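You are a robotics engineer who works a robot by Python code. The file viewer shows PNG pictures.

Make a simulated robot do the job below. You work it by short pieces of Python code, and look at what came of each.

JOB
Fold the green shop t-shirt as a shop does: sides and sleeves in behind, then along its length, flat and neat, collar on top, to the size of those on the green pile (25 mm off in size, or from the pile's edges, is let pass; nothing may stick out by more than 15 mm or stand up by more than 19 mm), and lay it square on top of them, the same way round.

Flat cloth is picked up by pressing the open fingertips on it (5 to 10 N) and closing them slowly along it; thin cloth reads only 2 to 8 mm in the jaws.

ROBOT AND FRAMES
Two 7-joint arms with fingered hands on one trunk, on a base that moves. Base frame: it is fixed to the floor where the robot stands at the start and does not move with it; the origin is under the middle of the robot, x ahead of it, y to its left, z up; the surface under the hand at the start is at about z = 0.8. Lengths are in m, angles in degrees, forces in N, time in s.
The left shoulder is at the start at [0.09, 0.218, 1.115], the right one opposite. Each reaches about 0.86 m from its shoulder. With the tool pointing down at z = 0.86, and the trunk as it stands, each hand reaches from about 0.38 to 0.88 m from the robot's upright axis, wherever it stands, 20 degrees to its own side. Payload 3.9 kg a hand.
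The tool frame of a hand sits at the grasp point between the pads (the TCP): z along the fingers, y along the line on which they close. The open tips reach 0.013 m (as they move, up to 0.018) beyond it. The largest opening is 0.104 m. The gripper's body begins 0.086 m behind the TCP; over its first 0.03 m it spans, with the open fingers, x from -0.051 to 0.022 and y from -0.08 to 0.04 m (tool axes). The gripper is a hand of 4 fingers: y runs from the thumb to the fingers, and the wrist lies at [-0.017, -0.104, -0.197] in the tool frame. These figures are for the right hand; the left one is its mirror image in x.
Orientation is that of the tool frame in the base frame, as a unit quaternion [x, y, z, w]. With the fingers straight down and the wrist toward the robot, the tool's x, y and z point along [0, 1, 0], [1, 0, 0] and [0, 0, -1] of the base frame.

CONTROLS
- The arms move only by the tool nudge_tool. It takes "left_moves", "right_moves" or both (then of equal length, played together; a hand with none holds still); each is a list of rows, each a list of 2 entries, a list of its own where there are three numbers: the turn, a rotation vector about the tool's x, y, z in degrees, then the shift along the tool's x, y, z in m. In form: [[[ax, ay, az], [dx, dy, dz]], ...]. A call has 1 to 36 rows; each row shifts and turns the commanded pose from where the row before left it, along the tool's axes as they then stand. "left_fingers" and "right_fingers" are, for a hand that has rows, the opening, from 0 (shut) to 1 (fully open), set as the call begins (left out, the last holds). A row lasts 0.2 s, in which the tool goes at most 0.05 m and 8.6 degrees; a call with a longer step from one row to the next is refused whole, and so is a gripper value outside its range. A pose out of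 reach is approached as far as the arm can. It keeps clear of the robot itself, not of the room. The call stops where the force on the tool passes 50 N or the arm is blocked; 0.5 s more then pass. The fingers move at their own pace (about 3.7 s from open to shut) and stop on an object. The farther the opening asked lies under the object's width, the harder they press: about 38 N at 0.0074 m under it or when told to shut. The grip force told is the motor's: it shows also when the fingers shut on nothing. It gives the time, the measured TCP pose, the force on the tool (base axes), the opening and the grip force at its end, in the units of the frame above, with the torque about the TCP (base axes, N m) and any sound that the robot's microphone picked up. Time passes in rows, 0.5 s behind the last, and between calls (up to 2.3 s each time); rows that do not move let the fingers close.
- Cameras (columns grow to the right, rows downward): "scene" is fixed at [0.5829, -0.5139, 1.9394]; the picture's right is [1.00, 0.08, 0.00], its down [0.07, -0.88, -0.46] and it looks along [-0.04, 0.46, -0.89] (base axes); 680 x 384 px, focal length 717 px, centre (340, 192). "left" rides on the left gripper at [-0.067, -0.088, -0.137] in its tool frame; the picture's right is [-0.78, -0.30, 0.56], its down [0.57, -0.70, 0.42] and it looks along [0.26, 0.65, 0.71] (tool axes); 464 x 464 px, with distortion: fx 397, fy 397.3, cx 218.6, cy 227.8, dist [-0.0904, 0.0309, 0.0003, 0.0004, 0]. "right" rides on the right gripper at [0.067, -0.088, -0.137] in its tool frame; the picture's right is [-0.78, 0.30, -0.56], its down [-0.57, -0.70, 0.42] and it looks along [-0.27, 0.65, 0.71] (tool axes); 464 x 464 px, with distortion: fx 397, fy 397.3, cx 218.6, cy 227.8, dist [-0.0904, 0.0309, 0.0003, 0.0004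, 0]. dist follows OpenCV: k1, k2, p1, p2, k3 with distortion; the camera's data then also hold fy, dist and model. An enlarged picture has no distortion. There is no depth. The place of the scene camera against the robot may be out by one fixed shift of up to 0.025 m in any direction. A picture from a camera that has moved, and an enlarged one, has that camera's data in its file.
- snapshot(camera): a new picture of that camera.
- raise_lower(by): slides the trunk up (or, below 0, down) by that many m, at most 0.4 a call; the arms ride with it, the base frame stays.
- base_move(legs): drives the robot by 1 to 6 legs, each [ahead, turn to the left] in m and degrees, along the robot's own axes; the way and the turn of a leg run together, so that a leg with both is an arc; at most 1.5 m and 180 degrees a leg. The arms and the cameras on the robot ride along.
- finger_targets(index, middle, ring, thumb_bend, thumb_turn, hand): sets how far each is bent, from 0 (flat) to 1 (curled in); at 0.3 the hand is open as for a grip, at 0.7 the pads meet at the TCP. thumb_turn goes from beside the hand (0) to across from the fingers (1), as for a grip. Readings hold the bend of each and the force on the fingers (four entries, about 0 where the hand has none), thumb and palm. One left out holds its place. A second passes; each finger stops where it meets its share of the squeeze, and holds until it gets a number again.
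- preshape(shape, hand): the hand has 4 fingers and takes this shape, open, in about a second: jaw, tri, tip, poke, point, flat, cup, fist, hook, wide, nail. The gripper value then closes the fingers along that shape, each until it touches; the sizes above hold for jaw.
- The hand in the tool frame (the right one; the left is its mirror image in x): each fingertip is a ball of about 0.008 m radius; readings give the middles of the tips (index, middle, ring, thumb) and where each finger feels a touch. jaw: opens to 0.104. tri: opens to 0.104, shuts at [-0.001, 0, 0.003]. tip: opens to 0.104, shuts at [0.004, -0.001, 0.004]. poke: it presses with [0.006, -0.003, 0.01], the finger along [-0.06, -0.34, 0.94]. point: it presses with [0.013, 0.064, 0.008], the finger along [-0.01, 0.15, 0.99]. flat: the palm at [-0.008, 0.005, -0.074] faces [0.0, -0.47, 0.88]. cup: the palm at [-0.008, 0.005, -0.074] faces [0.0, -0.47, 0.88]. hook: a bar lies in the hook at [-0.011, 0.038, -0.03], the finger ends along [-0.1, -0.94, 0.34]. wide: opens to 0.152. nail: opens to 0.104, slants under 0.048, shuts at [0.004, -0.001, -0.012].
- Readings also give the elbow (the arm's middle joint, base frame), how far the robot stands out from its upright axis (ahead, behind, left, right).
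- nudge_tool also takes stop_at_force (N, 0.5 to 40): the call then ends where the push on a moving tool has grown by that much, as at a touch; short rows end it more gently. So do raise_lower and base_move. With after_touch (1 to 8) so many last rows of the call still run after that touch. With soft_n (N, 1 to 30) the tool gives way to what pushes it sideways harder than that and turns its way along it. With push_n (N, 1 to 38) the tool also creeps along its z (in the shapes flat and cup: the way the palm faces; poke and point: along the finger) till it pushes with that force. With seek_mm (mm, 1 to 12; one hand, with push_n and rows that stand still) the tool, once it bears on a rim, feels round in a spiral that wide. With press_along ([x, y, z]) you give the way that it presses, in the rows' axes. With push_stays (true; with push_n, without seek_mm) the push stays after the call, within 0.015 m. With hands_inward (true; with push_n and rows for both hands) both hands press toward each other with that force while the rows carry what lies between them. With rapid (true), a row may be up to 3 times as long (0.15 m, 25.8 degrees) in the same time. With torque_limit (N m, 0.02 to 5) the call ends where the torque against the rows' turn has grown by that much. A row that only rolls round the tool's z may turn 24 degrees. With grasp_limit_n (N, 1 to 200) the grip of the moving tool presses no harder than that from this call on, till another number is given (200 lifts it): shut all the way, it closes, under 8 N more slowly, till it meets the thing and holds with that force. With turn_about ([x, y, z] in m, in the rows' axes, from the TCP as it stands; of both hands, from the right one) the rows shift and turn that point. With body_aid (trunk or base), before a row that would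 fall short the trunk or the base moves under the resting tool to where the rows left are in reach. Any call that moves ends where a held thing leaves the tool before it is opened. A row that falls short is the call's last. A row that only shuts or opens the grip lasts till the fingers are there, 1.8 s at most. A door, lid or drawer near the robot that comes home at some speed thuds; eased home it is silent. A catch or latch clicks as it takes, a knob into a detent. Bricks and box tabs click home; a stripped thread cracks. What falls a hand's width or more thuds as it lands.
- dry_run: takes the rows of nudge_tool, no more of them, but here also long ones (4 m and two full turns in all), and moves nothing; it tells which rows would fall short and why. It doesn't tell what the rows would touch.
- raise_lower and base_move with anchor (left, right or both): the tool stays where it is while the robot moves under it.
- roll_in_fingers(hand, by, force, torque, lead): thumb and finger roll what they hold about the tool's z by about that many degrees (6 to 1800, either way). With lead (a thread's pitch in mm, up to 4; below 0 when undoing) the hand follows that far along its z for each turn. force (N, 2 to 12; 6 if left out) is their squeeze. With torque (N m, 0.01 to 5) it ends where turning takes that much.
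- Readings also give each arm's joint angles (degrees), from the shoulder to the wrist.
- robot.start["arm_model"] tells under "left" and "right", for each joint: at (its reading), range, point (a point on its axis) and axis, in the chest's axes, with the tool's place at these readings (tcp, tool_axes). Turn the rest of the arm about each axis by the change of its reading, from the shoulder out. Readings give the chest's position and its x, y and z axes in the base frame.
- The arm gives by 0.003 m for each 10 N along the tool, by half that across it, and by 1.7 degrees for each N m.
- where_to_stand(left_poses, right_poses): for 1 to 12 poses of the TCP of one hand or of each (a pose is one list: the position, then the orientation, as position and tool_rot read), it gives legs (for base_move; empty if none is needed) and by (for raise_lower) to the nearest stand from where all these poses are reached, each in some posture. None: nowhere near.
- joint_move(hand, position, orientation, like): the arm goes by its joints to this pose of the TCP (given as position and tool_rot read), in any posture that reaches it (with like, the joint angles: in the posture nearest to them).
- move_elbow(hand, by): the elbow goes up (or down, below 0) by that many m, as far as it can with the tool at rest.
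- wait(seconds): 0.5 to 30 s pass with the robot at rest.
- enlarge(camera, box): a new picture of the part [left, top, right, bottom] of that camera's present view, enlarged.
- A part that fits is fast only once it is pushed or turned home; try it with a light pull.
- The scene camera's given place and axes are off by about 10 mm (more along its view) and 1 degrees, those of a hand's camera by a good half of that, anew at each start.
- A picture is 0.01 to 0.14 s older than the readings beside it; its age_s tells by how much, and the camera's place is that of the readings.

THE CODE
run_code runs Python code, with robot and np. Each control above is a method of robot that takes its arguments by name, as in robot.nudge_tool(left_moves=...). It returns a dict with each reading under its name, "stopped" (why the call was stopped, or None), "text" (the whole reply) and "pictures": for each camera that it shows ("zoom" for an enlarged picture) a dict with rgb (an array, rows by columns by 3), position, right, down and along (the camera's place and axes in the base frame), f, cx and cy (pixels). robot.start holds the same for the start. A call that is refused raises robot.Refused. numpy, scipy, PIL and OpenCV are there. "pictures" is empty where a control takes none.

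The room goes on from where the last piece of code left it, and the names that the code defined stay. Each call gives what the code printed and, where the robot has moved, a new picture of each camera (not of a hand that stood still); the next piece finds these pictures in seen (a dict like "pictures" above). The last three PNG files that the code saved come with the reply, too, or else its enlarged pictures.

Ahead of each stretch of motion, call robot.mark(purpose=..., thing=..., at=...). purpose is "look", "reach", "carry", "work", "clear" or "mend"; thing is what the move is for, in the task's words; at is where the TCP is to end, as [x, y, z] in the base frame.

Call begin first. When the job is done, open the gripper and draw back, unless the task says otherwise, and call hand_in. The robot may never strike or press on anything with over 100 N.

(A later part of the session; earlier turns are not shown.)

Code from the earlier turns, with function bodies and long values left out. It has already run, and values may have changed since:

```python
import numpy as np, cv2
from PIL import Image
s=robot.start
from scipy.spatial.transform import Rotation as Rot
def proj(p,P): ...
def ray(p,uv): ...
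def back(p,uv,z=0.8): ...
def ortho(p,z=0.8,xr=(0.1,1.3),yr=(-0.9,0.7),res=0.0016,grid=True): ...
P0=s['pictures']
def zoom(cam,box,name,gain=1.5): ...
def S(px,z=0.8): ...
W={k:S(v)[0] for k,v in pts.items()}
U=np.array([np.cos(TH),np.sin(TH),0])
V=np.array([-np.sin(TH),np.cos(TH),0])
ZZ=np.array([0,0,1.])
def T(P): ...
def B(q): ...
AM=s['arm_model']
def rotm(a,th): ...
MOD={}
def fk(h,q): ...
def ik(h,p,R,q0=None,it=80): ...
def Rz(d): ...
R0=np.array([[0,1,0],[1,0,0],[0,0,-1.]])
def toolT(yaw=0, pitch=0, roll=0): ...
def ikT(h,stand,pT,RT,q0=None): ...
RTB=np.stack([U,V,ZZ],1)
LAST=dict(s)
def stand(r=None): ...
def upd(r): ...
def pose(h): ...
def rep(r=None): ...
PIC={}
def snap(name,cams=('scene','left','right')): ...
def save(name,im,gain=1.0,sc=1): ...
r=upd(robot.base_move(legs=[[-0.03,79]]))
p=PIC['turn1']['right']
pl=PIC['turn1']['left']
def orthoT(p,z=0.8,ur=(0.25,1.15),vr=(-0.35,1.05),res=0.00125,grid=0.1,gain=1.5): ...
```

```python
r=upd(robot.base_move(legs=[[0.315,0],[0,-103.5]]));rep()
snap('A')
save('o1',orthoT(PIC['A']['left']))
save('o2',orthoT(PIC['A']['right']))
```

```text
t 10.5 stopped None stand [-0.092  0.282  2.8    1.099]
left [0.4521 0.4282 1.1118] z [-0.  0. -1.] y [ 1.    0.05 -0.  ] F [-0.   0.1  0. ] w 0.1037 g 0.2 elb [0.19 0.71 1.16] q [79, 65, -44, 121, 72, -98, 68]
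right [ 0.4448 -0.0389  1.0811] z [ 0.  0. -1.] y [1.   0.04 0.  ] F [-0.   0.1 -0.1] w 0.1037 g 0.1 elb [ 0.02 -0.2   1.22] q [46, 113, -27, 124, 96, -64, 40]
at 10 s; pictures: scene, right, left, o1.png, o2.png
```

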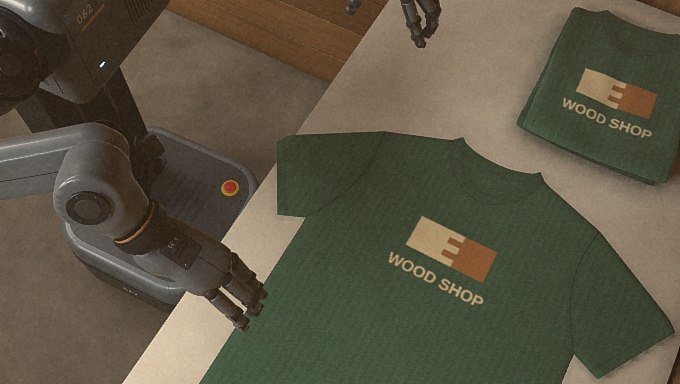

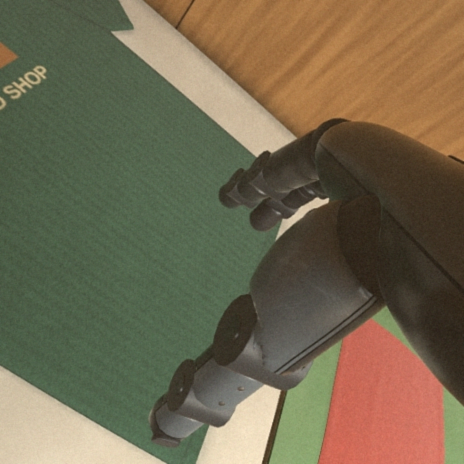

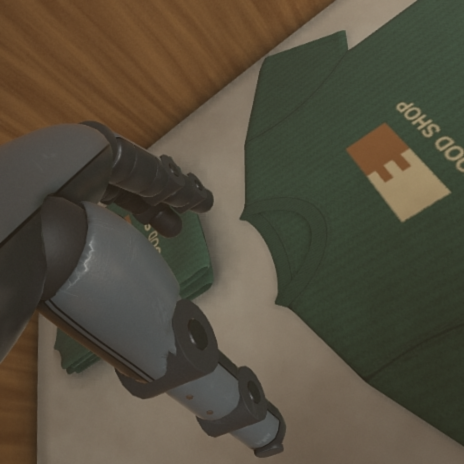

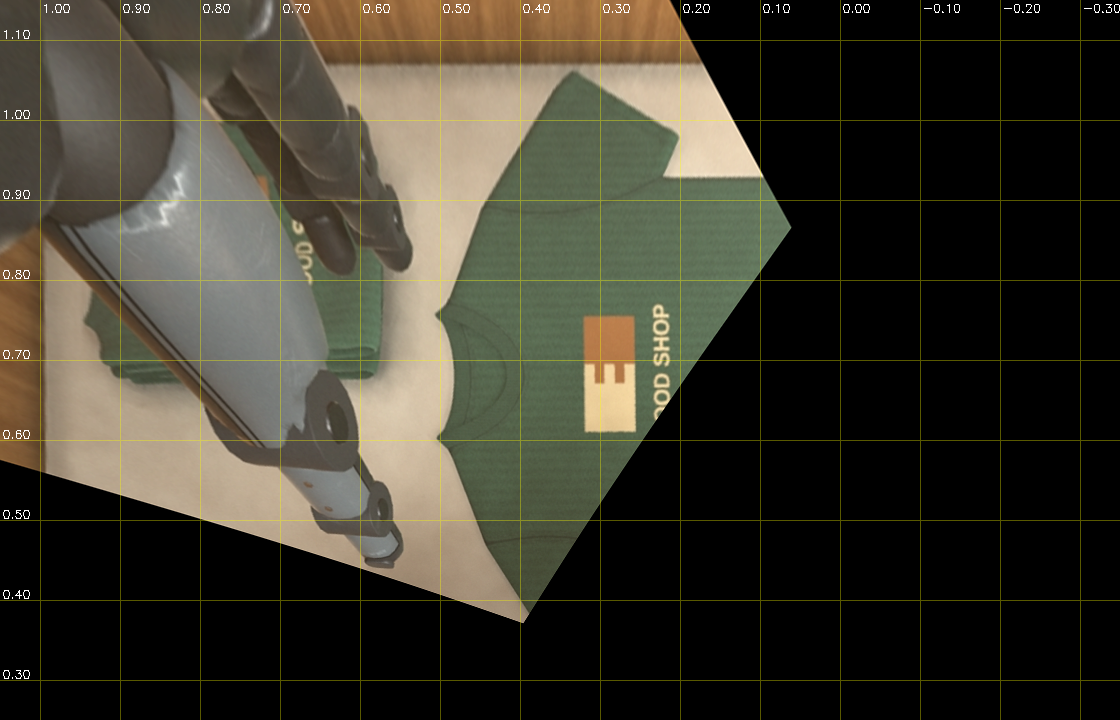

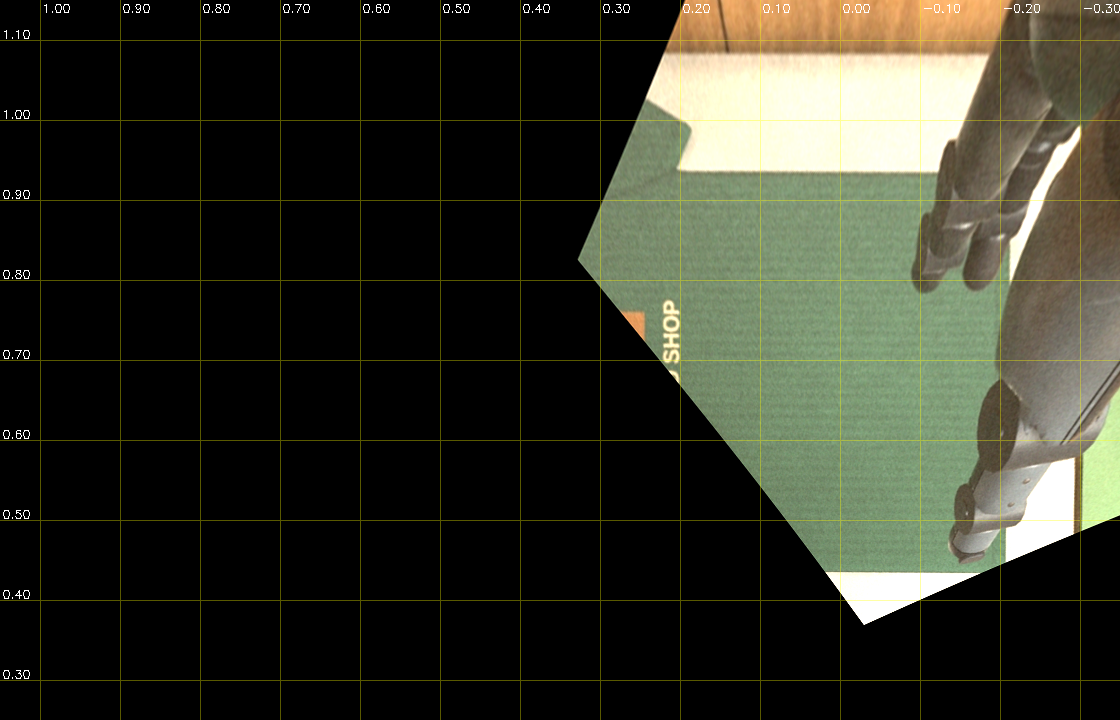

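```python
from scipy.spatial.transform import Slerp
from scipy.interpolate import PchipInterpolator
def rows_from(p0,R0_,poses):
    rows=[];p,R=np.array(p0),R0_
    for q,Q in poses:
        rv=Rot.from_matrix(R.T@Q).as_rotvec(degrees=True);d=R.T@(np.array(q)-p)
        rows.append([[float(x) for x in rv],[float(x) for x in d]]);p,R=np.array(q),Q
    return rows
def path(p0,R0_,wps,n,ease=True):
    # wps: list of (frac, pos, R); smooth through the waypoints
    fs=[0]+[w[0] for w in wps];P=np.array([p0]+[w[1] for w in wps],float);Rs=Rot.from_matrix([R0_]+[w[2] for w in wps])
    t=np.linspace(0,1,n+1)[1:]
    if ease: t=0.45*t+0.55*(0.5-0.5*np.cos(np.pi*t))
    t=np.clip(t,0,1)
    pp=PchipInterpolator(fs,P)(t);rr=Slerp(fs,Rs)(t).as_matrix()
    return list(zip(pp,rr))
def dry(L=None,R=None):
    kw={}
    if L: kw['left_moves']=rows_from(*pose('left'),L)
    if R: kw['right_moves']=rows_from(*pose('right'),R)
    r=robot.dry_run(**kw);print(r['text']);return r
def go(L=None,R=None,start=None,**kw):
    if L: kw['left_moves']=rows_from(*(start['left'] if start and 'left' in start else pose('left')),L)
    if R: kw['right_moves']=rows_from(*(start['right'] if start and 'right' in start else pose('right')),R)
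    r=upd(robot.nudge_tool(**kw));rep();return r
st=stand()
seq=[(0.545,0,0.88,0),(0.545,0,0.815,0),(0.53,0,1.0,15),(0.48,0.05,1.17,30),(0.40,0.17,1.33,35),(0.54,0.17,1.2,25),(0.68,0.17,1.06,15),(0.52,0.17,0.95,20),(0.39,0.17,0.825,25)]
for dz in(0,0.08,0.15):
    print('dz',dz)
    for h,v in(('left',0.448),('right',-0.18)):
        q=LAST[h+'_joint angles']
        for u,dv,z,pit in seq:
            q,e,pts=ikT(h,st[:3]+(st[3]+dz,),(u,v+dv,z),toolT(0,pit),q)
            print(h,u,z,round(e,3),q.round().astype(int).tolist(),pts[3].round(2))
dry([((u,0.448+dv,z),toolT(0,pit)) for u,dv,z,pit in seq],[((u,-0.18+dv,z),toolT(0,pit)) for u,dv,z,pit in seq]);
```

```text
dz 0
left 0.545 0.88 0.0 [60, 58, -61, 108, 46, -70, 63] [0.19 0.71 1.06]
left 0.545 0.815 0.0 [55, 55, -65, 104, 39, -64, 66] [0.18 0.7  1.03]
left 0.53 1.0 0.0 [62, 67, -54, 121, 40, -73, 69] [0.16 0.73 1.09]
left 0.48 1.17 0.0 [64, 87, -37, 133, 51, -70, 68] [0.09 0.77 1.16]
left 0.4 1.33 0.0 [62, 123, -19, 123, 95, -53, 43] [-0.07  0.75  1.25]
left 0.54 1.2 0.0 [60, 83, -27, 110, 65, -67, 41] [0.1  0.77 1.14]
left 0.68 1.06 0.0 [69, 58, -45, 75, 58, -60, 29] [0.2 0.7 1.1]
left 0.52 0.95 0.0 [28, 86, -33, 121, 38, -45, 60] [0.04 0.79 1.09]
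left 0.39 0.825 0.0 [-24, 83, -14, 130, -15, -32, 91] [-0.08  0.79  1.06]
right 0.545 0.88 0.0 [35, 91, -42, 96, 78, -46, 24] [ 0.09 -0.21  1.11]
right 0.545 0.815 0.0 [31, 86, -45, 93, 72, -40, 26] [ 0.1  -0.21  1.09]
right 0.53 1.0 0.0 [27, 113, -35, 109, 83, -28, 33] [ 0.03 -0.21  1.21]
right 0.48 1.17 0.0 [37, 142, -37, 124, 94, -13, 43] [-0.06 -0.13  1.31]
right 0.4 1.33 0.0 [57, 141, -16, 127, 105, -45, 47] [-0.1  -0.14  1.28]
right 0.54 1.2 0.0 [0, 135, 14, 113, 88, -34, 57] [ 0.03 -0.14  1.31]
right 0.68 1.06 0.023 [-63, 144, 59, 83, 83, -30, 51] [ 0.16 -0.11  1.24]
right 0.52 0.95 0.0 [-63, 119, 45, 120, 27, -32, 94] [ 0.07 -0.19  1.21]
right 0.39 0.825 0.0 [-63, 112, 15, 131, -31, -42, 134] [ 0.03 -0.21  1.18]
dz 0.08
left 0.545 0.88 0.0 [54, 54, -66, 103, 38, -63, 66] [0.18 0.7  1.1 ]
left 0.545 0.815 0.0 [50, 50, -70, 96, 31, -57, 68] [0.18 0.69 1.07]
left 0.53 1.0 0.0 [54, 64, -60, 120, 29, -67, 74] [0.16 0.73 1.14]
left 0.48 1.17 0.0 [54, 89, -42, 138, 37, -63, 76] [0.07 0.78 1.22]
left 0.4 1.33 0.0 [59, 139, -31, 136, 91, -30, 52] [-0.13  0.71  1.35]
left 0.54 1.2 0.0 [46, 86, -26, 116, 57, -58, 48] [0.07 0.78 1.2 ]
left 0.68 1.06 0.0 [61, 57, -45, 78, 52, -54, 33] [0.19 0.71 1.15]
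left 0.52 0.95 0.0 [20, 77, -36, 116, 23, -41, 63] [0.04 0.78 1.12]
left 0.39 0.825 0.0 [-20, 64, -22, 119, -24, -27, 82] [-0.1   0.76  1.05]
right 0.545 0.88 0.0 [31, 85, -47, 92, 70, -38, 27] [ 0.1  -0.21  1.16]
right 0.545 0.815 0.0 [29, 78, -50, 86, 65, -33, 28] [ 0.11 -0.2   1.13]
right 0.53 1.0 0.0 [19, 107, -38, 108, 63, -21, 47] [ 0.04 -0.21  1.25]
right 0.48 1.17 0.0 [48, 134, -61, 127, 38, -10, 82] [-0.05 -0.17  1.34]
right 0.4 1.33 0.002 [66, 144, -34, 141, 90, -35, 57] [-0.12 -0.14  1.35]
right 0.54 1.2 0.0 [40, 97, -24, 123, 57, -56, 58] [ 0.08 -0.21  1.24]
right 0.68 1.06 0.0 [56, 64, -44, 87, 49, -56, 41] [ 0.2  -0.14  1.15]
right 0.52 0.95 0.0 [14, 84, -34, 122, 17, -44, 75] [ 0.06 -0.22  1.14]
right 0.39 0.825 0.0 [-24, 71, -25, 123, -34, -35, 98] [-0.05 -0.21  1.08]
dz 0.15
left 0.545 0.88 0.0 [50, 50, -70, 96, 31, -56, 69] [0.18 0.69 1.14]
left 0.545 0.815 0.0 [46, 44, -73, 86, 25, -50, 71] [0.18 0.67 1.11]
left 0.53 1.0 0.0 [48, 61, -64, 116, 18, -62, 77] [0.15 0.73 1.17]
left 0.48 1.17 0.0 [46, 87, -48, 138, 21, -60, 83] [0.07 0.78 1.26]
left 0.4 1.33 0.011 [51, 144, -40, 141, 65, -17, 73] [-0.13  0.7   1.44]
left 0.54 1.2 0.0 [41, 90, -35, 120, 47, -47, 58] [0.05 0.79 1.28]
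left 0.68 1.06 0.0 [57, 56, -52, 77, 48, -45, 38] [0.19 0.71 1.2 ]
left 0.52 0.95 0.0 [19, 72, -43, 109, 11, -36, 70] [0.04 0.77 1.16]
left 0.39 0.825 0.0 [-18, 53, -25, 106, -38, -20, 87] [-0.1   0.73  1.07]
right 0.545 0.88 0.0 [30, 78, -51, 85, 64, -32, 28] [ 0.11 -0.2   1.2 ]
right 0.545 0.815 0.0 [29, 70, -54, 76, 61, -27, 27] [ 0.12 -0.18  1.16]
right 0.53 1.0 0.0 [12, 97, -37, 104, 46, -19, 55] [ 0.05 -0.22  1.27]
right 0.48 1.17 0.0 [54, 128, -77, 122, -11, -8, 122] [-0.04 -0.19  1.39]
right 0.4 1.33 0.037 [56, 144, -35, 141, 86, -28, 59] [-0.1  -0.14  1.43]
right 0.54 1.2 0.0 [34, 99, -31, 126, 44, -47, 68] [ 0.07 -0.21  1.31]
right 0.68 1.06 0.0 [51, 62, -49, 86, 43, -48, 46] [ 0.2  -0.14  1.19]
right 0.52 0.95 0.0 [12, 76, -40, 115, 5, -40, 79] [ 0.06 -0.21  1.17]
right 0.39 0.825 0.0 [-21, 59, -29, 110, -46, -29, 101] [-0.07 -0.18  1.09]
every row is in reach
left fingertips at the last pose, as now bent (base frame): [[0.656, 0.366, 0.847], [0.666, 0.387, 0.847], [0.675, 0.409, 0.85], [0.562, 0.422, 0.799]]
right fingertips at the last pose, as now bent (base frame): [[0.405, -0.183, 0.847], [0.397, -0.204, 0.847], [0.385, -0.225, 0.851], [0.301, -0.148, 0.799]]
at 10 s; pictures: scene
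```

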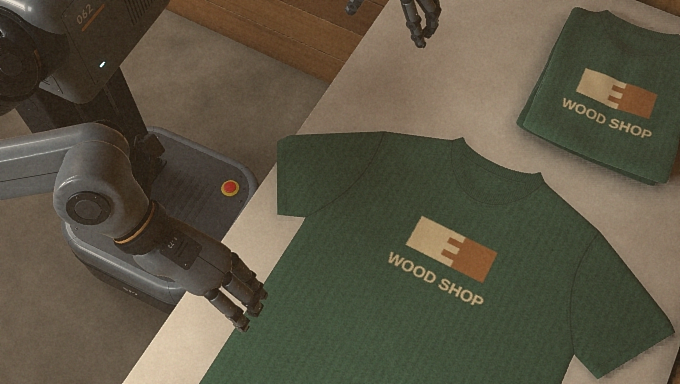

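```python
robot.mark(purpose='reach',thing='green shop t-shirt',at=B([0.545,0.446,0.815]).tolist())
L=path(*pose('left'),[(1,(0.545,0.446,0.85),toolT())],12)
R=path(*pose('right'),[(1,(0.547,-0.176,0.85),toolT())],12)
r=go(L,R,left_fingers=0.5,right_fingers=0.5)
print(r['left_fingertips'],r['right_fingertips'])
snap('hov');
```

```text
t 13.9 stopped None stand [-0.092  0.282  2.9    1.098]
left [0.5447 0.4454 0.85  ] z [ 0.  0. -1.] y [1. 0. 0.] F [0.  0.  0.1] w 0.0513 g 0.0 elb [0.19 0.71 1.04] q [58, 56, -64, 106, 43, -68, 65]
right [ 0.5467 -0.1767  0.8506] z [-0.  0. -1.] y [ 1.  0. -0.] F [-0.3  0.1 -0.1] w 0.0517 g 0.0 elb [ 0.1  -0.21  1.1 ] q [33, 88, -43, 94, 75, -44, 24]
[[-0.0098, 0.0339, 0.0038], [0.012, 0.0336, 0.0045], [0.0317, 0.0344, 0.0001], [-0.0004, -0.0344, 0.0031]] [[0.0095, 0.0326, 0.0044], [-0.0106, 0.0339, 0.0046], [-0.0321, 0.0337, -0.0001], [0.0, -0.035, 0.0031]]
at 14 s; pictures: scene, right, left
```

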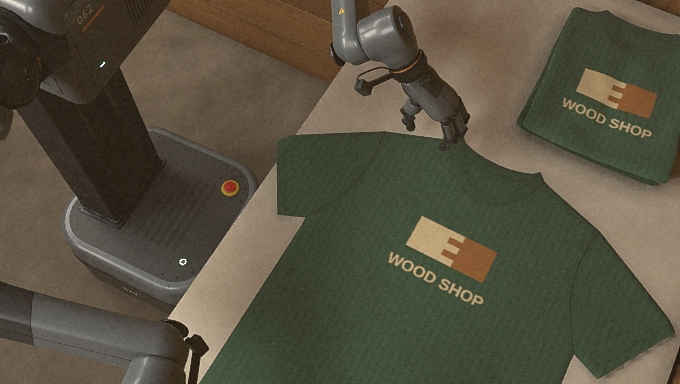

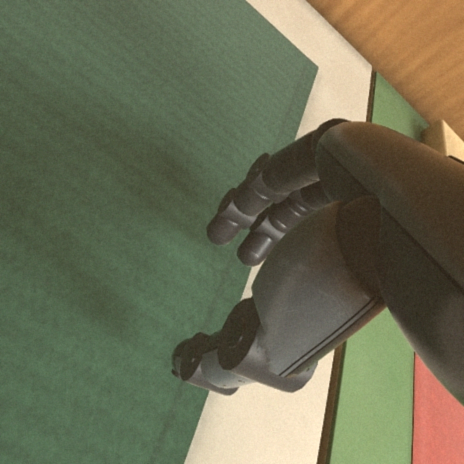

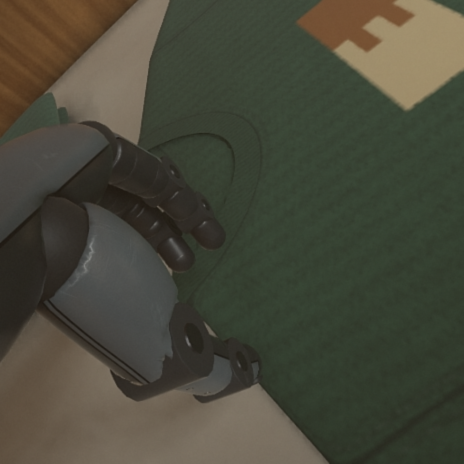

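```python
def tips(h):
    p,R=pose(h);return p+np.array(LAST[h+'_fingertips'])@R.T
def draw_on(o,pts,ur,vr,res,col=(255,0,0)):
    o=o.copy()
    for q in pts: cv2.circle(o,(int(round((vr[1]-q[1])/res)),int(round((ur[1]-q[0])/res))),4,col,1)
    return o
outs=[]
for h,vr in(('left',(0.2,0.6)),('right',(-0.35,0.05))):
    ur=(0.38,0.98);o=orthoT(PIC['hov'][h],0.8,ur,vr,0.0008,0.05,1.6 if h=='left' else 1.2)
    outs.append(draw_on(o,tips(h),ur,vr,0.0008)[:750,:500])
save('o1',np.hstack(outs))
outs=[]
for h in('left','right'):
    p=PIC['hov'][h];im=cv2.resize(np.clip(p['rgb']*1.5,0,255).astype(np.uint8),None,fx=2,fy=2)
    for q in proj(p,B(tips(h))): cv2.circle(im,(int(q[0]*2),int(q[1]*2)),4,(255,0,0),1)
    outs.append(im)
save('o2',np.hstack(outs))
```

```text
at 14 s; pictures: o1.png, o2.png
```

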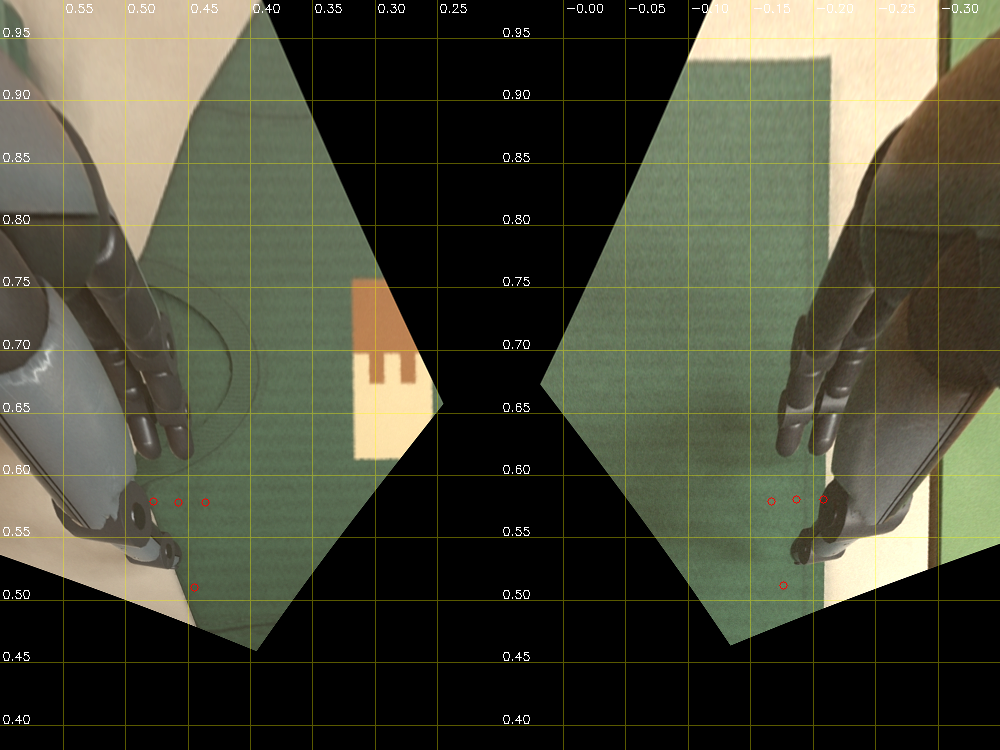

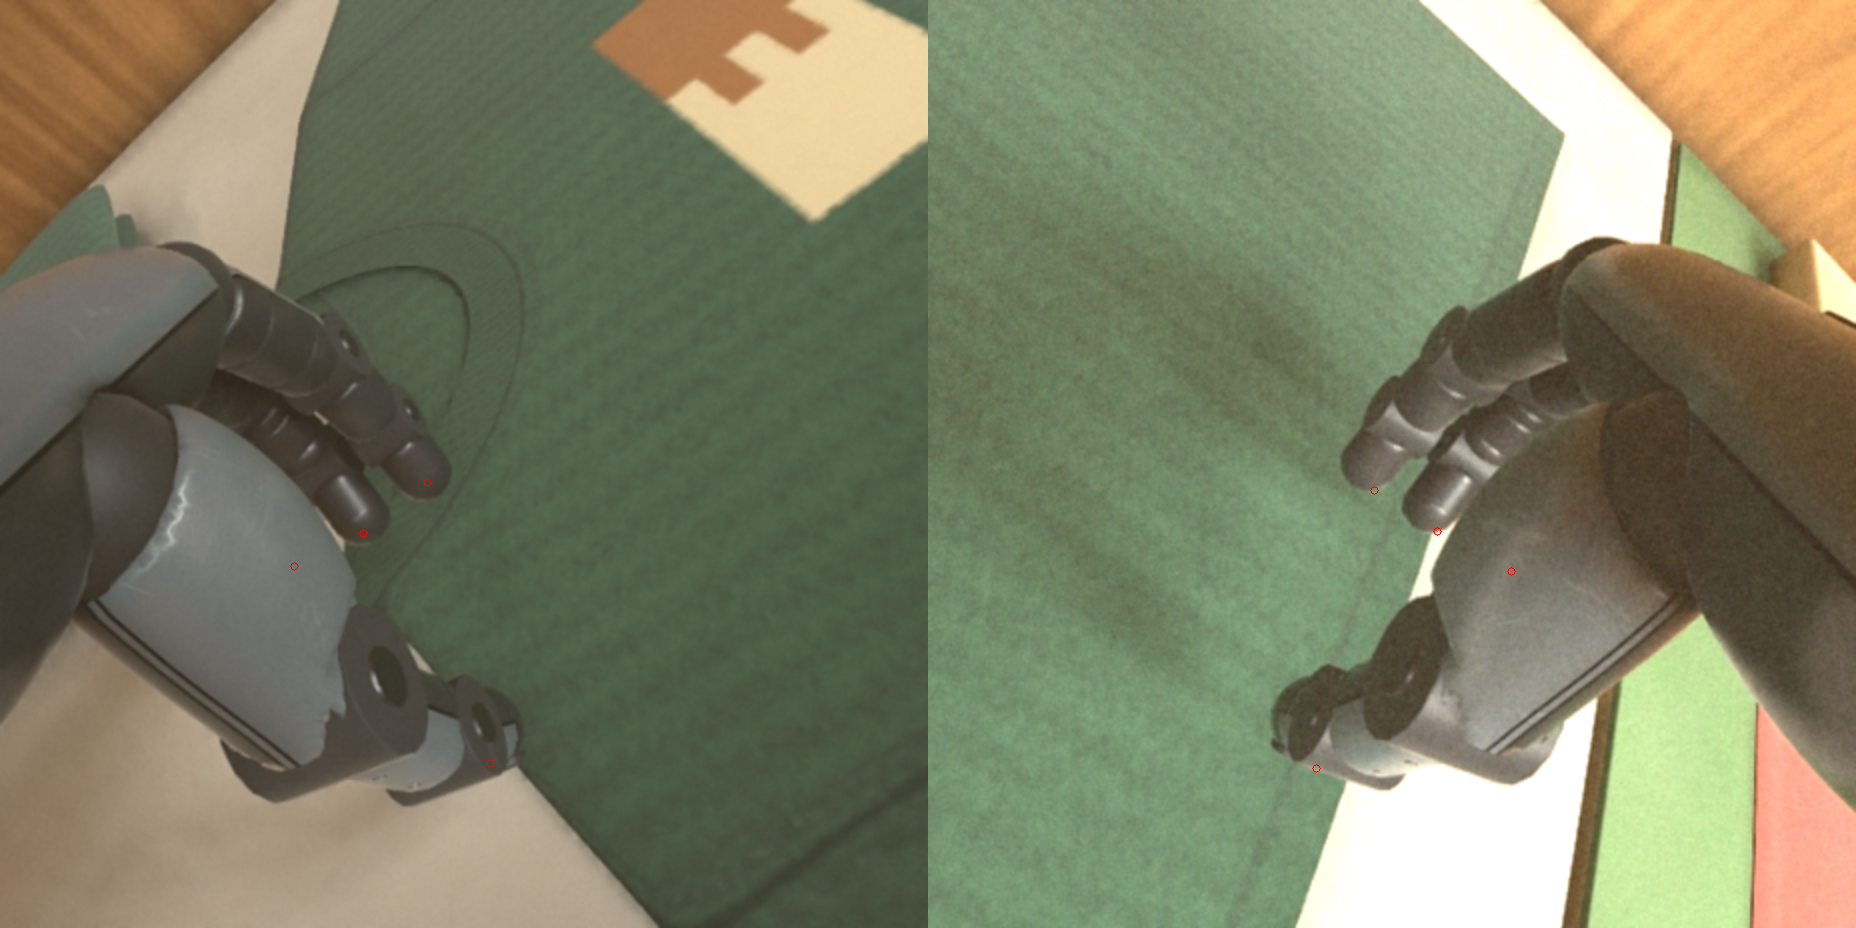

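```python
# views: (camera, picture)
views=[('scene',PIC['turn1']['scene']),('left',P0['left']),('right',P0['right']),('left',PIC['A']['left']),('right',PIC['A']['right']),('left',PIC['hov']['left']),('right',PIC['hov']['right'])]
feat={k:T(W[k])[:2] for k in['collarN','collarF','pitF','slF_top','slF_bot','logo1','logo2','logo3','logo4']}
def patch(p,c,half,res=0.0005):
    o=orthoT(p,0.8,(c[0]-half,c[0]+half),(c[1]-half,c[1]+half),res,0,1.0).astype(np.float32)
    return o[...,0]  # red separates green cloth from table and print
obs=[]
for k,c in feat.items():
    tp=patch(views[0][1],c,0.016)
    for i,(cam,p) in enumerate(views):
        uv=proj(p,B([c[0],c[1],0.8]))
        Hh,Ww=p['rgb'].shape[:2]
        if not(np.isfinite(uv).all() and 4<uv[0]<Ww-4 and 4<uv[1]<Hh-4):continue
        im=patch(p,c,0.04);m=cv2.matchTemplate(im,tp,cv2.TM_CCOEFF_NORMED)
        _,mx,_,loc=cv2.minMaxLoc(m)
        off=np.array([(m.shape[0]-1)/2-loc[1],(m.shape[1]-1)/2-loc[0]])*0.0005
        print(k,i,cam,round(mx,2),(off*1000).round(1))
        if mx>0.9: obs.append((k,i,proj(p,B([*(c+off),0.8]))))
```

```text
collarN 0 scene 1.0 [0. 0.]
collarN 1 left 0.99 [-1. -2.]
collarN 3 left 0.99 [ 3. -4.]
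collarN 5 left 0.77 [-16.5  -2.5]
collarF 0 scene 1.0 [0. 0.]
collarF 1 left 0.98 [-1.5  0. ]
collarF 3 left 0.98 [ 2.5 -1.5]
collarF 5 left 0.32 [-24.  24.]
pitF 0 scene 1.0 [ 0.  -0.2]
pitF 1 left 0.98 [0.5 2.8]
pitF 2 right 0.97 [ 11.  -10.2]
pitF 3 left 0.97 [4.5 1.2]
pitF 4 right 0.96 [ 13.  -15.8]
slF_top 0 scene 1.0 [ 0.  -0.2]
slF_top 1 left 0.6 [1.5 1.8]
slF_top 2 right 0.62 [ 18.5 -10.8]
slF_top 3 left 0.6 [ 6.5 -0.2]
slF_bot 0 scene 1.0 [-0.2  0. ]
slF_bot 1 left 0.6 [ 23.8 -12. ]
slF_bot 2 right 0.22 [ 12.2 -24. ]
slF_bot 3 left 0.41 [-23.8 -24. ]
slF_bot 4 right 0.32 [ 0.8 20. ]
logo1 0 scene 1.0 [ 0.  -0.2]
logo1 1 left 1.0 [ 3.  -3.8]
logo1 3 left 1.0 [ 7.  -5.8]
logo1 5 left 1.0 [ 9.5 -8.8]
logo2 0 scene 1.0 [ 0.  -0.2]
logo2 1 left 0.99 [ 2.5 -1.2]
logo2 3 left 0.99 [ 7.  -3.8]
logo2 5 left 0.99 [ 9.  -6.2]
logo3 0 scene 1.0 [ 0.  -0.2]
logo3 1 left 0.99 [ 3.  -1.2]
logo3 3 left 0.99 [ 7.5 -3.8]
logo4 0 scene 1.0 [ 0.  -0.2]
logo4 1 left 1.0 [ 4.  -3.8]
logo4 3 left 0.95 [ 8.  -5.8]
at 14 s; pictures: none, as the robot has not moved
```

```python
L=path(*pose('left'),[(1,(0.544,0.441,0.822),toolT())],4)
R=path(*pose('right'),[(1,(0.544,-0.180,0.822),toolT())],4)
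go(L,R)
still=lambda n:[[[0,0,0],[0,0,0]]]*n
r=upd(robot.nudge_tool(left_moves=still(7),right_moves=still(7),push_n=7));rep();print(r['text'])
```

```text
t 15.1 stopped None stand [-0.092  0.282  2.9    1.098]
left [0.5445 0.4416 0.8218] z [-0. -0. -1.] y [ 1.  0. -0.] F [ 0.   0.1 -0.1] w 0.0513 g 0.1 elb [0.19 0.7  1.03] q [56, 54, -65, 104, 40, -66, 66]
right [ 0.5443 -0.1794  0.8215] z [ 0.  0. -1.] y [ 1. -0.  0.] F [ 0.2 -0.1  0. ] w 0.0517 g 0.0 elb [ 0.09 -0.21  1.09] q [31, 86, -44, 93, 72, -41, 26]
t 16.8 stopped None stand [-0.092  0.282  2.9    1.098]
left [0.5447 0.4411 0.8157] z [ 0. -0. -1.] y [1. 0. 0.] F [-0.1  0.3  6.3] w 0.0517 g 0.1 elb [0.19 0.7  1.02] q [55, 53, -65, 103, 38, -65, 66]
right [ 0.5441 -0.1793  0.8165] z [ 0.01  0.   -1.  ] y [ 1.   -0.    0.01] F [0.2 0.3 6.7] w 0.0519 g 0.1 elb [ 0.09 -0.21  1.08] q [30, 85, -44, 93, 72, -40, 26]
time: 16.8
left_position: [0.6786, 0.1755, 0.8157]
left_tool_rot: [0.84, 0.542, 0.001, 0.002]
left_contact_force: [0.0, 0.3, 6.3]
left_mean force: [0.25, 0.05, 4.01]
left_torque: [0.0, -0.1, 0.06]
left_width: 0.0517
left_grip_force: 0.1
left_shape: jaw
left_bend: [0.5, 0.5, 0.5, 0.5, 1.0]
left_finger forces: [0.0, 0.0, 0.0, 0.1, 0.0, 0.0]
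left_fingertips: [[-0.0106, 0.0327, 0.0045], [0.0104, 0.0332, 0.0047], [0.0317, 0.0344, 0.0001], [0.0005, -0.0347, 0.0035]]
left_joint angles: [55.4, 53.2, -65.4, 103.4, 38.5, -65.3, 66.4]
left_elbow: [0.4598, 0.559, 1.024]
right_position: [0.4207, -0.3888, 0.8165]
right_tool_rot: [0.842, 0.539, 0.003, 0.003]
right_contact_force: [0.3, 0.2, 6.7]
right_mean force: [-0.01, 0.17, 4.32]
right_torque: [-0.08, -0.1, 0.03]
right_width: 0.0519
right_grip_force: 0.1
right_shape: jaw
right_bend: [0.5, 0.5, 0.5, 0.5, 1.0]
right_finger forces: [0.0, 0.0, 0.0, 0.0, 0.0, 0.0]
right_fingertips: [[0.0096, 0.0345, 0.0045], [-0.0106, 0.0339, 0.0046], [-0.0321, 0.0337, -0.0001], [0.0, -0.035, 0.0031]]
right_joint angles: [30.5, 85.4, -44.0, 92.6, 71.6, -40.0, 26.1]
right_elbow: [-0.0, -0.2281, 1.084]
left joints allow a turn about the tool's z of: [120.0, -130.0]
right joints allow a turn about the tool's z of: [140.0, -70.0]
trunk travel left (down, up): [-0.552, 0.388]
robot x, y, heading: [0.0333, 0.2944, -21.6]
stands out: [0.71, 0.24, 0.47, 0.56]
chest position: [0.032, 0.2981, 1.0977]
chest axes: [[0.9291, -0.3697, 0.0015], [0.3697, 0.9291, -0.0006], [-0.0012, 0.0011, 1.0]]
at 17 s; pictures: scene, right, left
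```

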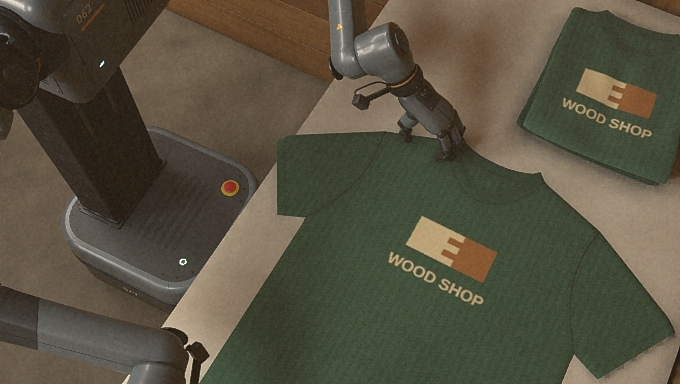

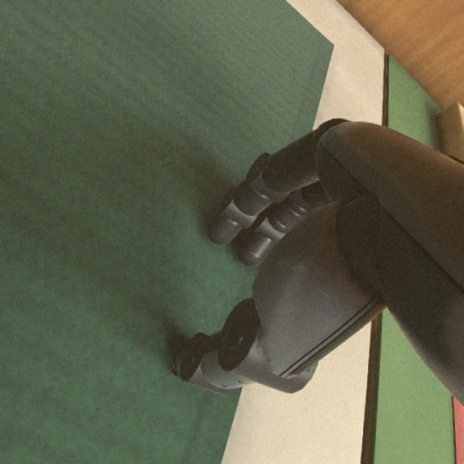

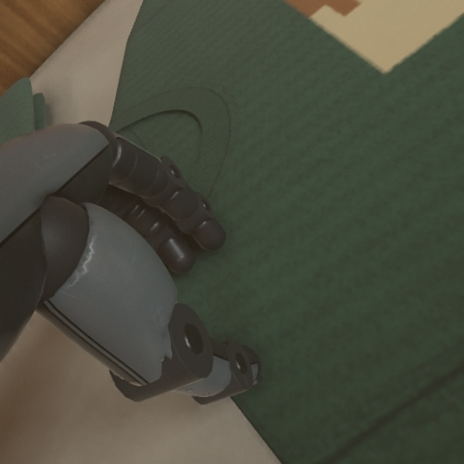

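```python
snap('press')
r=upd(robot.nudge_tool(left_moves=still(12),right_moves=still(12),push_n=7,left_fingers=0,right_fingers=0));rep();print(r['text'])
```

```text
t 21.6 stopped None stand [-0.092  0.282  2.9    1.098]
left [0.5435 0.4401 0.8162] z [ 0.01 -0.01 -1.  ] y [ 1.   -0.01  0.01] F [-1.4 -0.1  7.3] w 0.0 g 37.8 elb [0.19 0.7  1.02] q [55, 53, -65, 104, 39, -65, 66]
right [ 0.5436 -0.1794  0.8166] z [ 0.01 -0.   -1.  ] y [ 1.   -0.    0.01] F [-1.   1.6  6.8] w 0.0 g 37.6 elb [ 0.09 -0.21  1.08] q [31, 85, -44, 93, 71, -40, 26]
time: 21.6
left_position: [0.6771, 0.1751, 0.8162]
left_tool_rot: [0.843, 0.538, -0.001, 0.004]
left_contact_force: [-1.3, 0.5, 7.3]
left_mean force: [-1.14, 0.08, 7.11]
left_torque: [-0.02, 0.02, -0.01]
left_width: 0.0
left_grip_force: 37.8
left_shape: jaw
left_bend: [0.68, 0.7, 0.72, 0.69, 1.0]
left_finger forces: [0.1, 0.0, 0.1, 0.0, 0.0, 0.0]
left_fingertips: [[-0.0072, 0.0066, 0.0056], [0.011, 0.006, 0.0044], [0.0285, -0.0003, 0.0002], [-0.0005, -0.0102, 0.003]]
left_joint angles: [55.2, 53.4, -65.1, 103.6, 39.0, -64.8, 65.9]
left_elbow: [0.459, 0.5602, 1.0239]
right_position: [0.4203, -0.3887, 0.8166]
right_tool_rot: [0.842, 0.539, 0.001, 0.003]
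right_contact_force: [-0.2, 1.9, 6.8]
right_mean force: [-0.52, 1.44, 6.75]
right_torque: [0.02, 0.03, -0.02]
right_width: 0.0
right_grip_force: 37.6
right_shape: jaw
right_bend: [0.7, 0.71, 0.72, 0.69, 1.0]
right_finger forces: [0.1, 0.1, 0.0, 0.0, 0.0, 0.1]
right_fingertips: [[0.0069, 0.002, 0.0043], [-0.011, 0.0037, 0.0036], [-0.0291, 0.0004, -0.0001], [-0.001, -0.0112, 0.0029]]
right_joint angles: [30.6, 85.3, -44.1, 92.6, 71.3, -40.3, 26.2]
right_elbow: [-0.0, -0.2281, 1.084]
left joints allow a turn about the tool's z of: [120.0, -130.0]
right joints allow a turn about the tool's z of: [140.0, -70.0]
trunk travel left (down, up): [-0.552, 0.388]
robot x, y, heading: [0.0333, 0.2944, -21.6]
stands out: [0.69, 0.24, 0.47, 0.56]
chest position: [0.0315, 0.2983, 1.0977]
chest axes: [[0.9291, -0.3698, 0.002], [0.3698, 0.9291, -0.0006], [-0.0016, 0.0013, 1.0]]
at 22 s; pictures: scene, right, left
```

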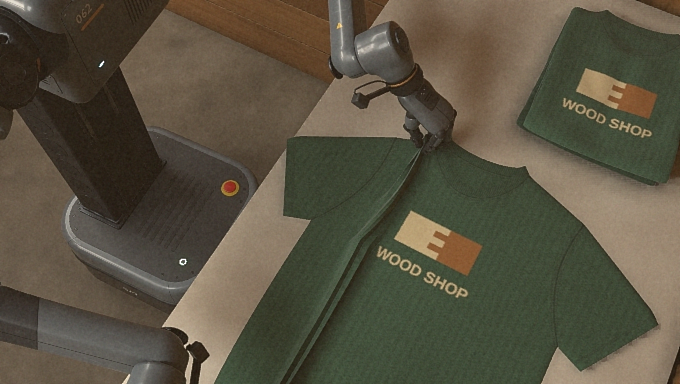

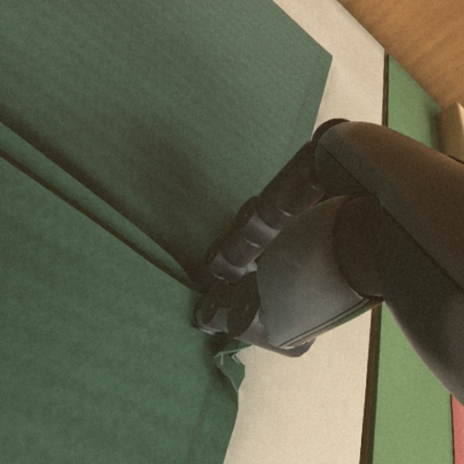

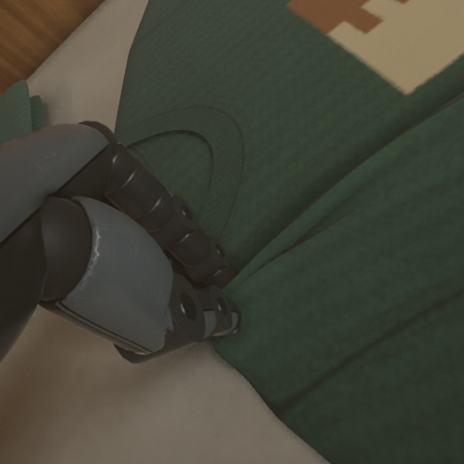

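```python
snap('pinch')
a=zoom('right',[140,230,300,410],'t1',1.6);b=zoom('left',[160,200,340,380],'t2',2.0)
save('t3',np.hstack([np.clip(a['rgb']*1.6,0,255),np.clip(b['rgb']*2.0,0,255)]),1,1.6)
zoom('scene',[220,110,520,384],'t1',1.8)
save('o1',orthoT(PIC['pinch']['scene']))
```

```text
t1 (464, 464, 3) 1002.0 228.4 -5.6
t2 (464, 464, 3) 1005.0 150.5 70.9
t1 (384, 680, 3) 1004.2 298.0 114.9
at 22 s; pictures: t3.png, t1.png, o1.png
```

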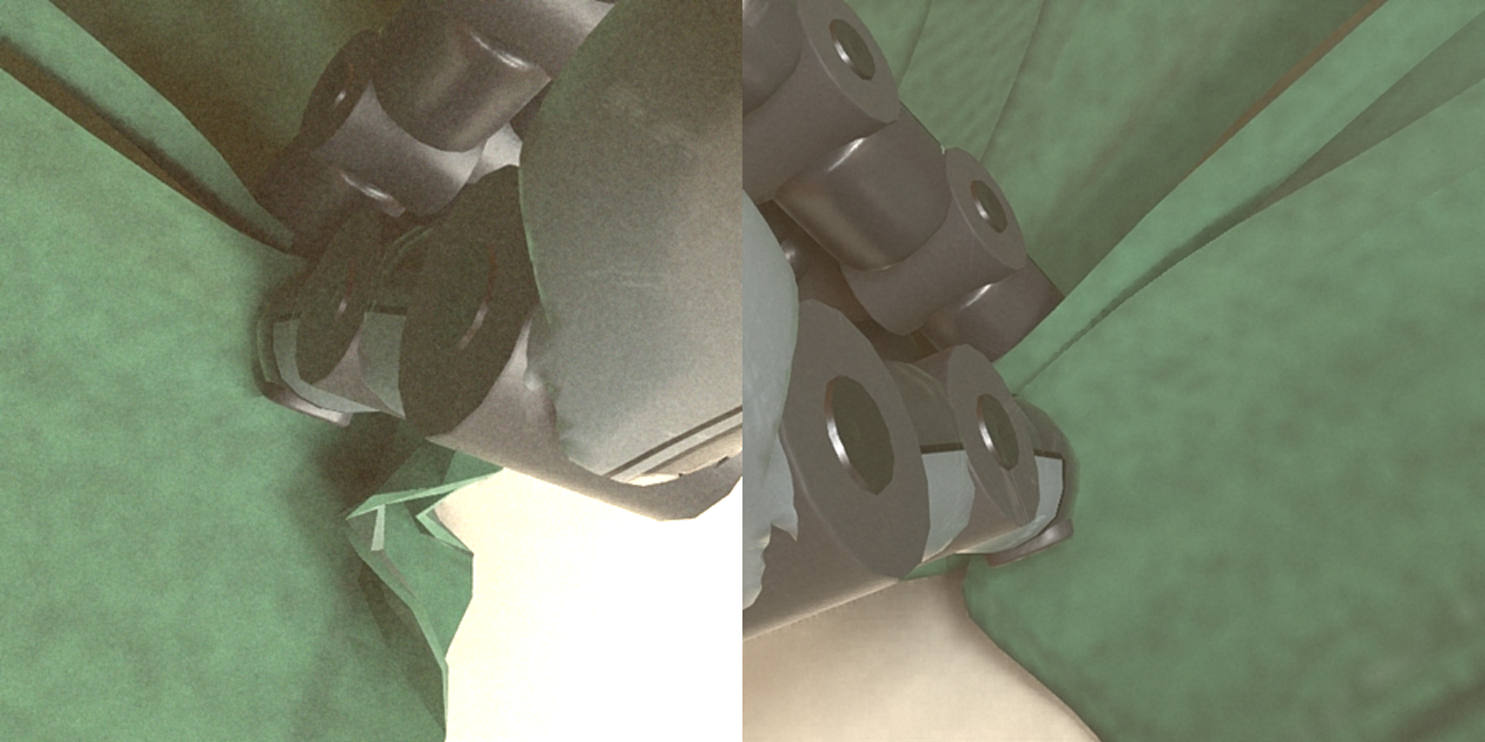

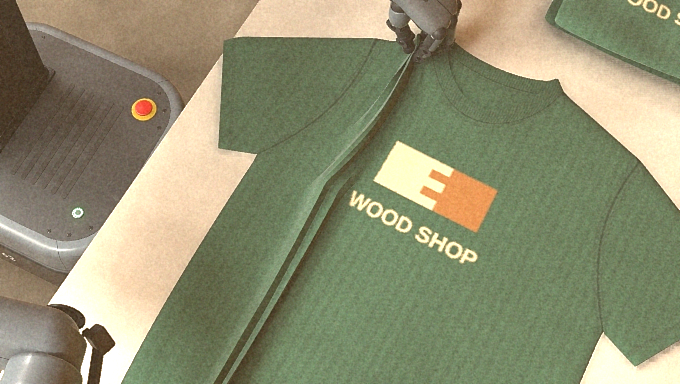

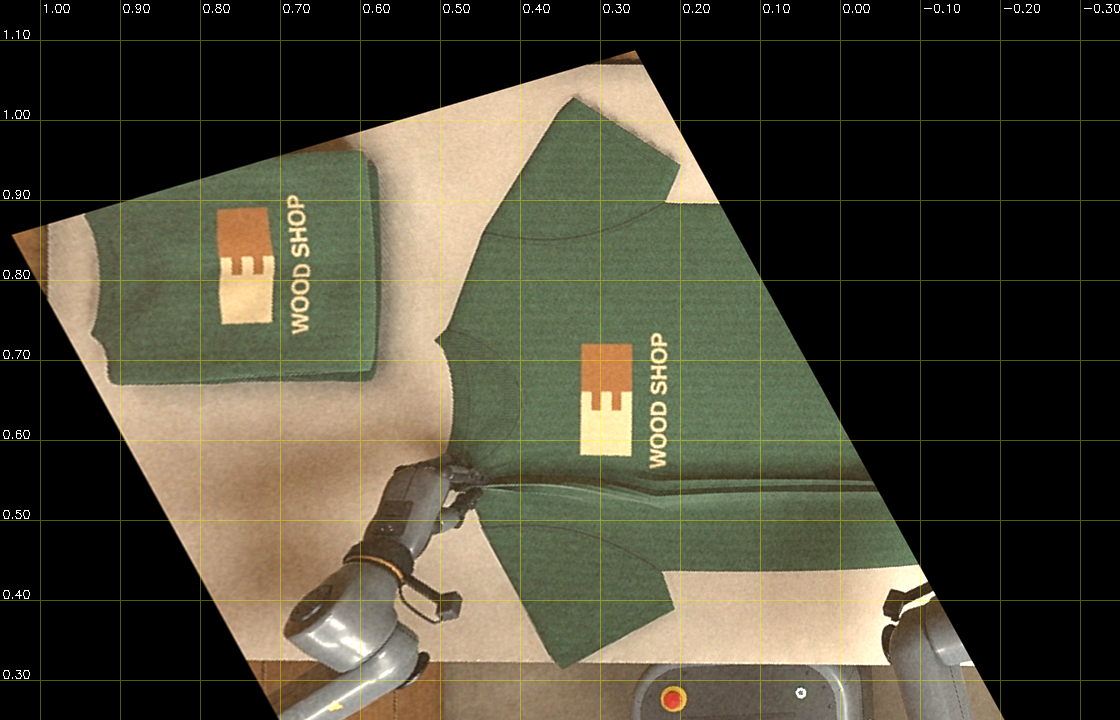

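```python
robot.mark(purpose='work',thing='green shop t-shirt',at=B([0.40,0.61,1.335]).tolist())
L=path(*pose('left'),[(1,(0.545,0.442,0.94),toolT(0,8))],9)
R=path(*pose('right'),[(1,(0.545,-0.181,0.94),toolT(0,8))],9)
r=go(L,R)
print(r['left_finger forces'],r['right_finger forces'])
```

```text
t 24.1 stopped None stand [-0.092  0.282  2.9    1.099]
left [0.5466 0.4424 0.9349] z [ 0.13  0.01 -0.99] y [0.99 0.01 0.13] F [ 0.2 -1.  -0.5] w 0.0 g 37.9 elb [0.18 0.71 1.07] q [61, 59, -58, 113, 42, -72, 67]
right [ 0.5456 -0.1811  0.9348] z [ 0.13  0.   -0.99] y [0.99 0.   0.13] F [ 0.1  1.5 -0.5] w 0.0 g 38.0 elb [ 0.06 -0.21  1.14] q [30, 98, -36, 101, 79, -39, 27]
[0.1, 0.1, 0.0, 0.0, 0.0, 0.0] [0.0, 0.0, 0.1, 0.0, 0.1, 0.0]
at 24 s; pictures: scene, right, left
```

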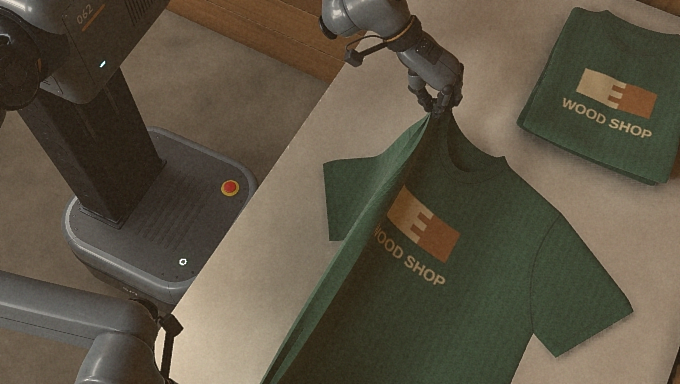

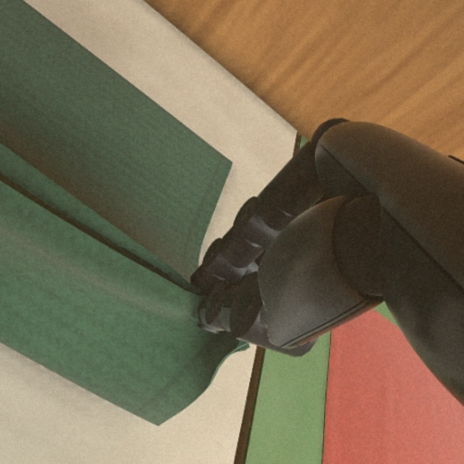

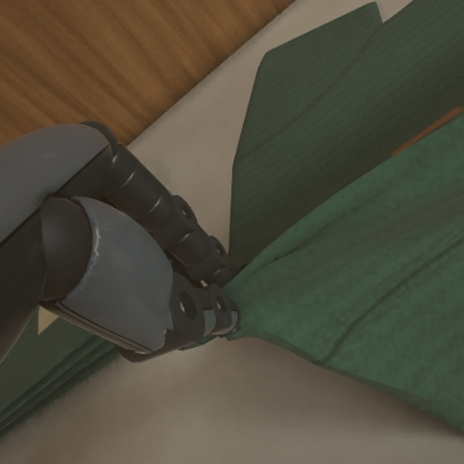

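```python
vL,vR=0.443,-0.182
def both(wps,n,ease=True):
    L=path(*pose('left'),[(f,(u,vL+dv,z),toolT(0,pit)) for f,u,dv,z,pit in wps],n,ease)
    R=path(*pose('right'),[(f,(u,vR+dv,z),toolT(0,pit)) for f,u,dv,z,pit in wps],n,ease)
    return L,R
L,R=both([(0.35,0.515,0.02,1.11,18),(0.7,0.44,0.11,1.26,28),(1,0.39,0.15,1.335,32)],26)
dry(L,R)
r=go(L,R)
```

```text
every row is in reach
left fingertips at the last pose, as now bent (base frame): [[0.605, 0.369, 1.334], [0.612, 0.386, 1.334], [0.612, 0.405, 1.335], [0.594, 0.382, 1.327]]
right fingertips at the last pose, as now bent (base frame): [[0.348, -0.185, 1.332], [0.342, -0.202, 1.332], [0.33, -0.216, 1.334], [0.334, -0.189, 1.326]]
t 30.3 stopped None stand [-0.092  0.282  2.9    1.099]
left [0.3882 0.5941 1.3344] z [ 0.53 -0.   -0.85] y [ 0.85 -0.01  0.53] F [-0.  -1.7 -0.3] w 0.0 g 38.5 elb [-0.03  0.77  1.23] q [66, 111, -14, 122, 91, -68, 45]
right [ 0.3898 -0.0303  1.3341] z [ 0.53 -0.   -0.85] y [0.85 0.   0.53] F [-0.2  1.8 -0.8] w 0.0 g 38.0 elb [-0.08 -0.17  1.26] q [65, 133, -20, 124, 105, -55, 41]
at 31 s; pictures: scene, right, left
```

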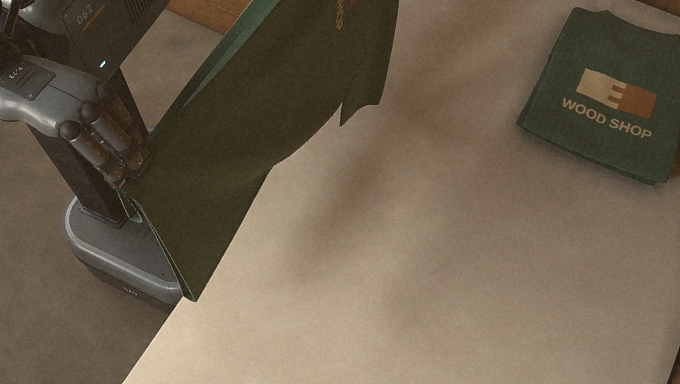

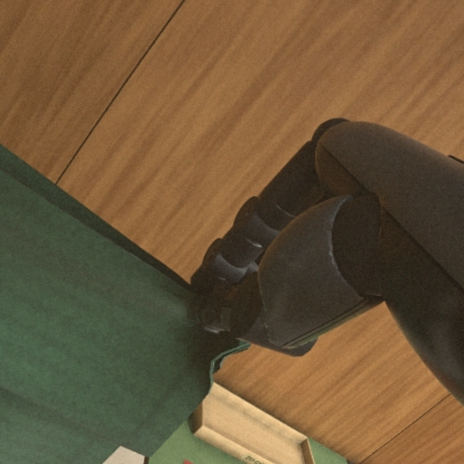

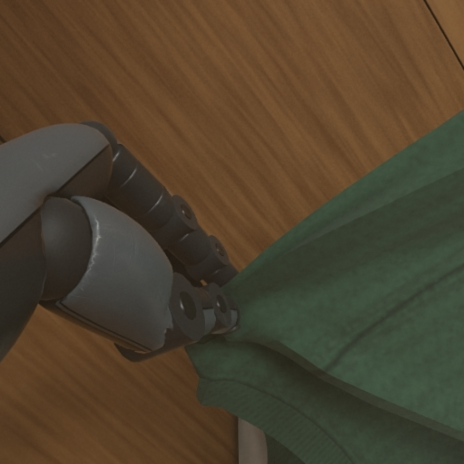

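```python
snap('hang')
p=PIC['hang']['scene']
save('t1',p['rgb'][:330,80:440],2.0,3)
def onplane_u(p,uv,u):
    d=T(ray(p,uv));c=T(p['position']);t=(u-c[0])/d[:,0];return c+d*t[:,None]
print(onplane_u(p,[(196,300),(270,168),(341,126),(380,104),(343,103),(398,10)],0.395).round(3))
# vertical-plane view
def orthoU(p,u,vr=(-0.15,0.8),zr=(0.75,1.4),res=0.001,gain=2.0):
    zs=np.arange(zr[1],zr[0],-res);vs=np.arange(vr[1],vr[0],-res);Zz,Y=np.meshgrid(zs,vs,indexing='ij')
    uv=np.nan_to_num(proj(p,B(np.stack([np.full_like(Y,u),Y,Zz],-1))).astype(np.float32),nan=-1e4)
    return np.clip(cv2.remap(p['rgb'],uv[...,0],uv[...,1],cv2.INTER_CUBIC)*gain,0,255)
save('t2',orthoU(p,0.395))
```

```text
[[ 0.395 -0.026  0.946]
 [ 0.395  0.188  1.003]
 [ 0.395  0.41   0.819]
 [ 0.395  0.583  0.67 ]
 [ 0.395  0.417  0.884]
 [ 0.395  0.629  0.917]]
at 31 s; pictures: t1.png, t2.png
```

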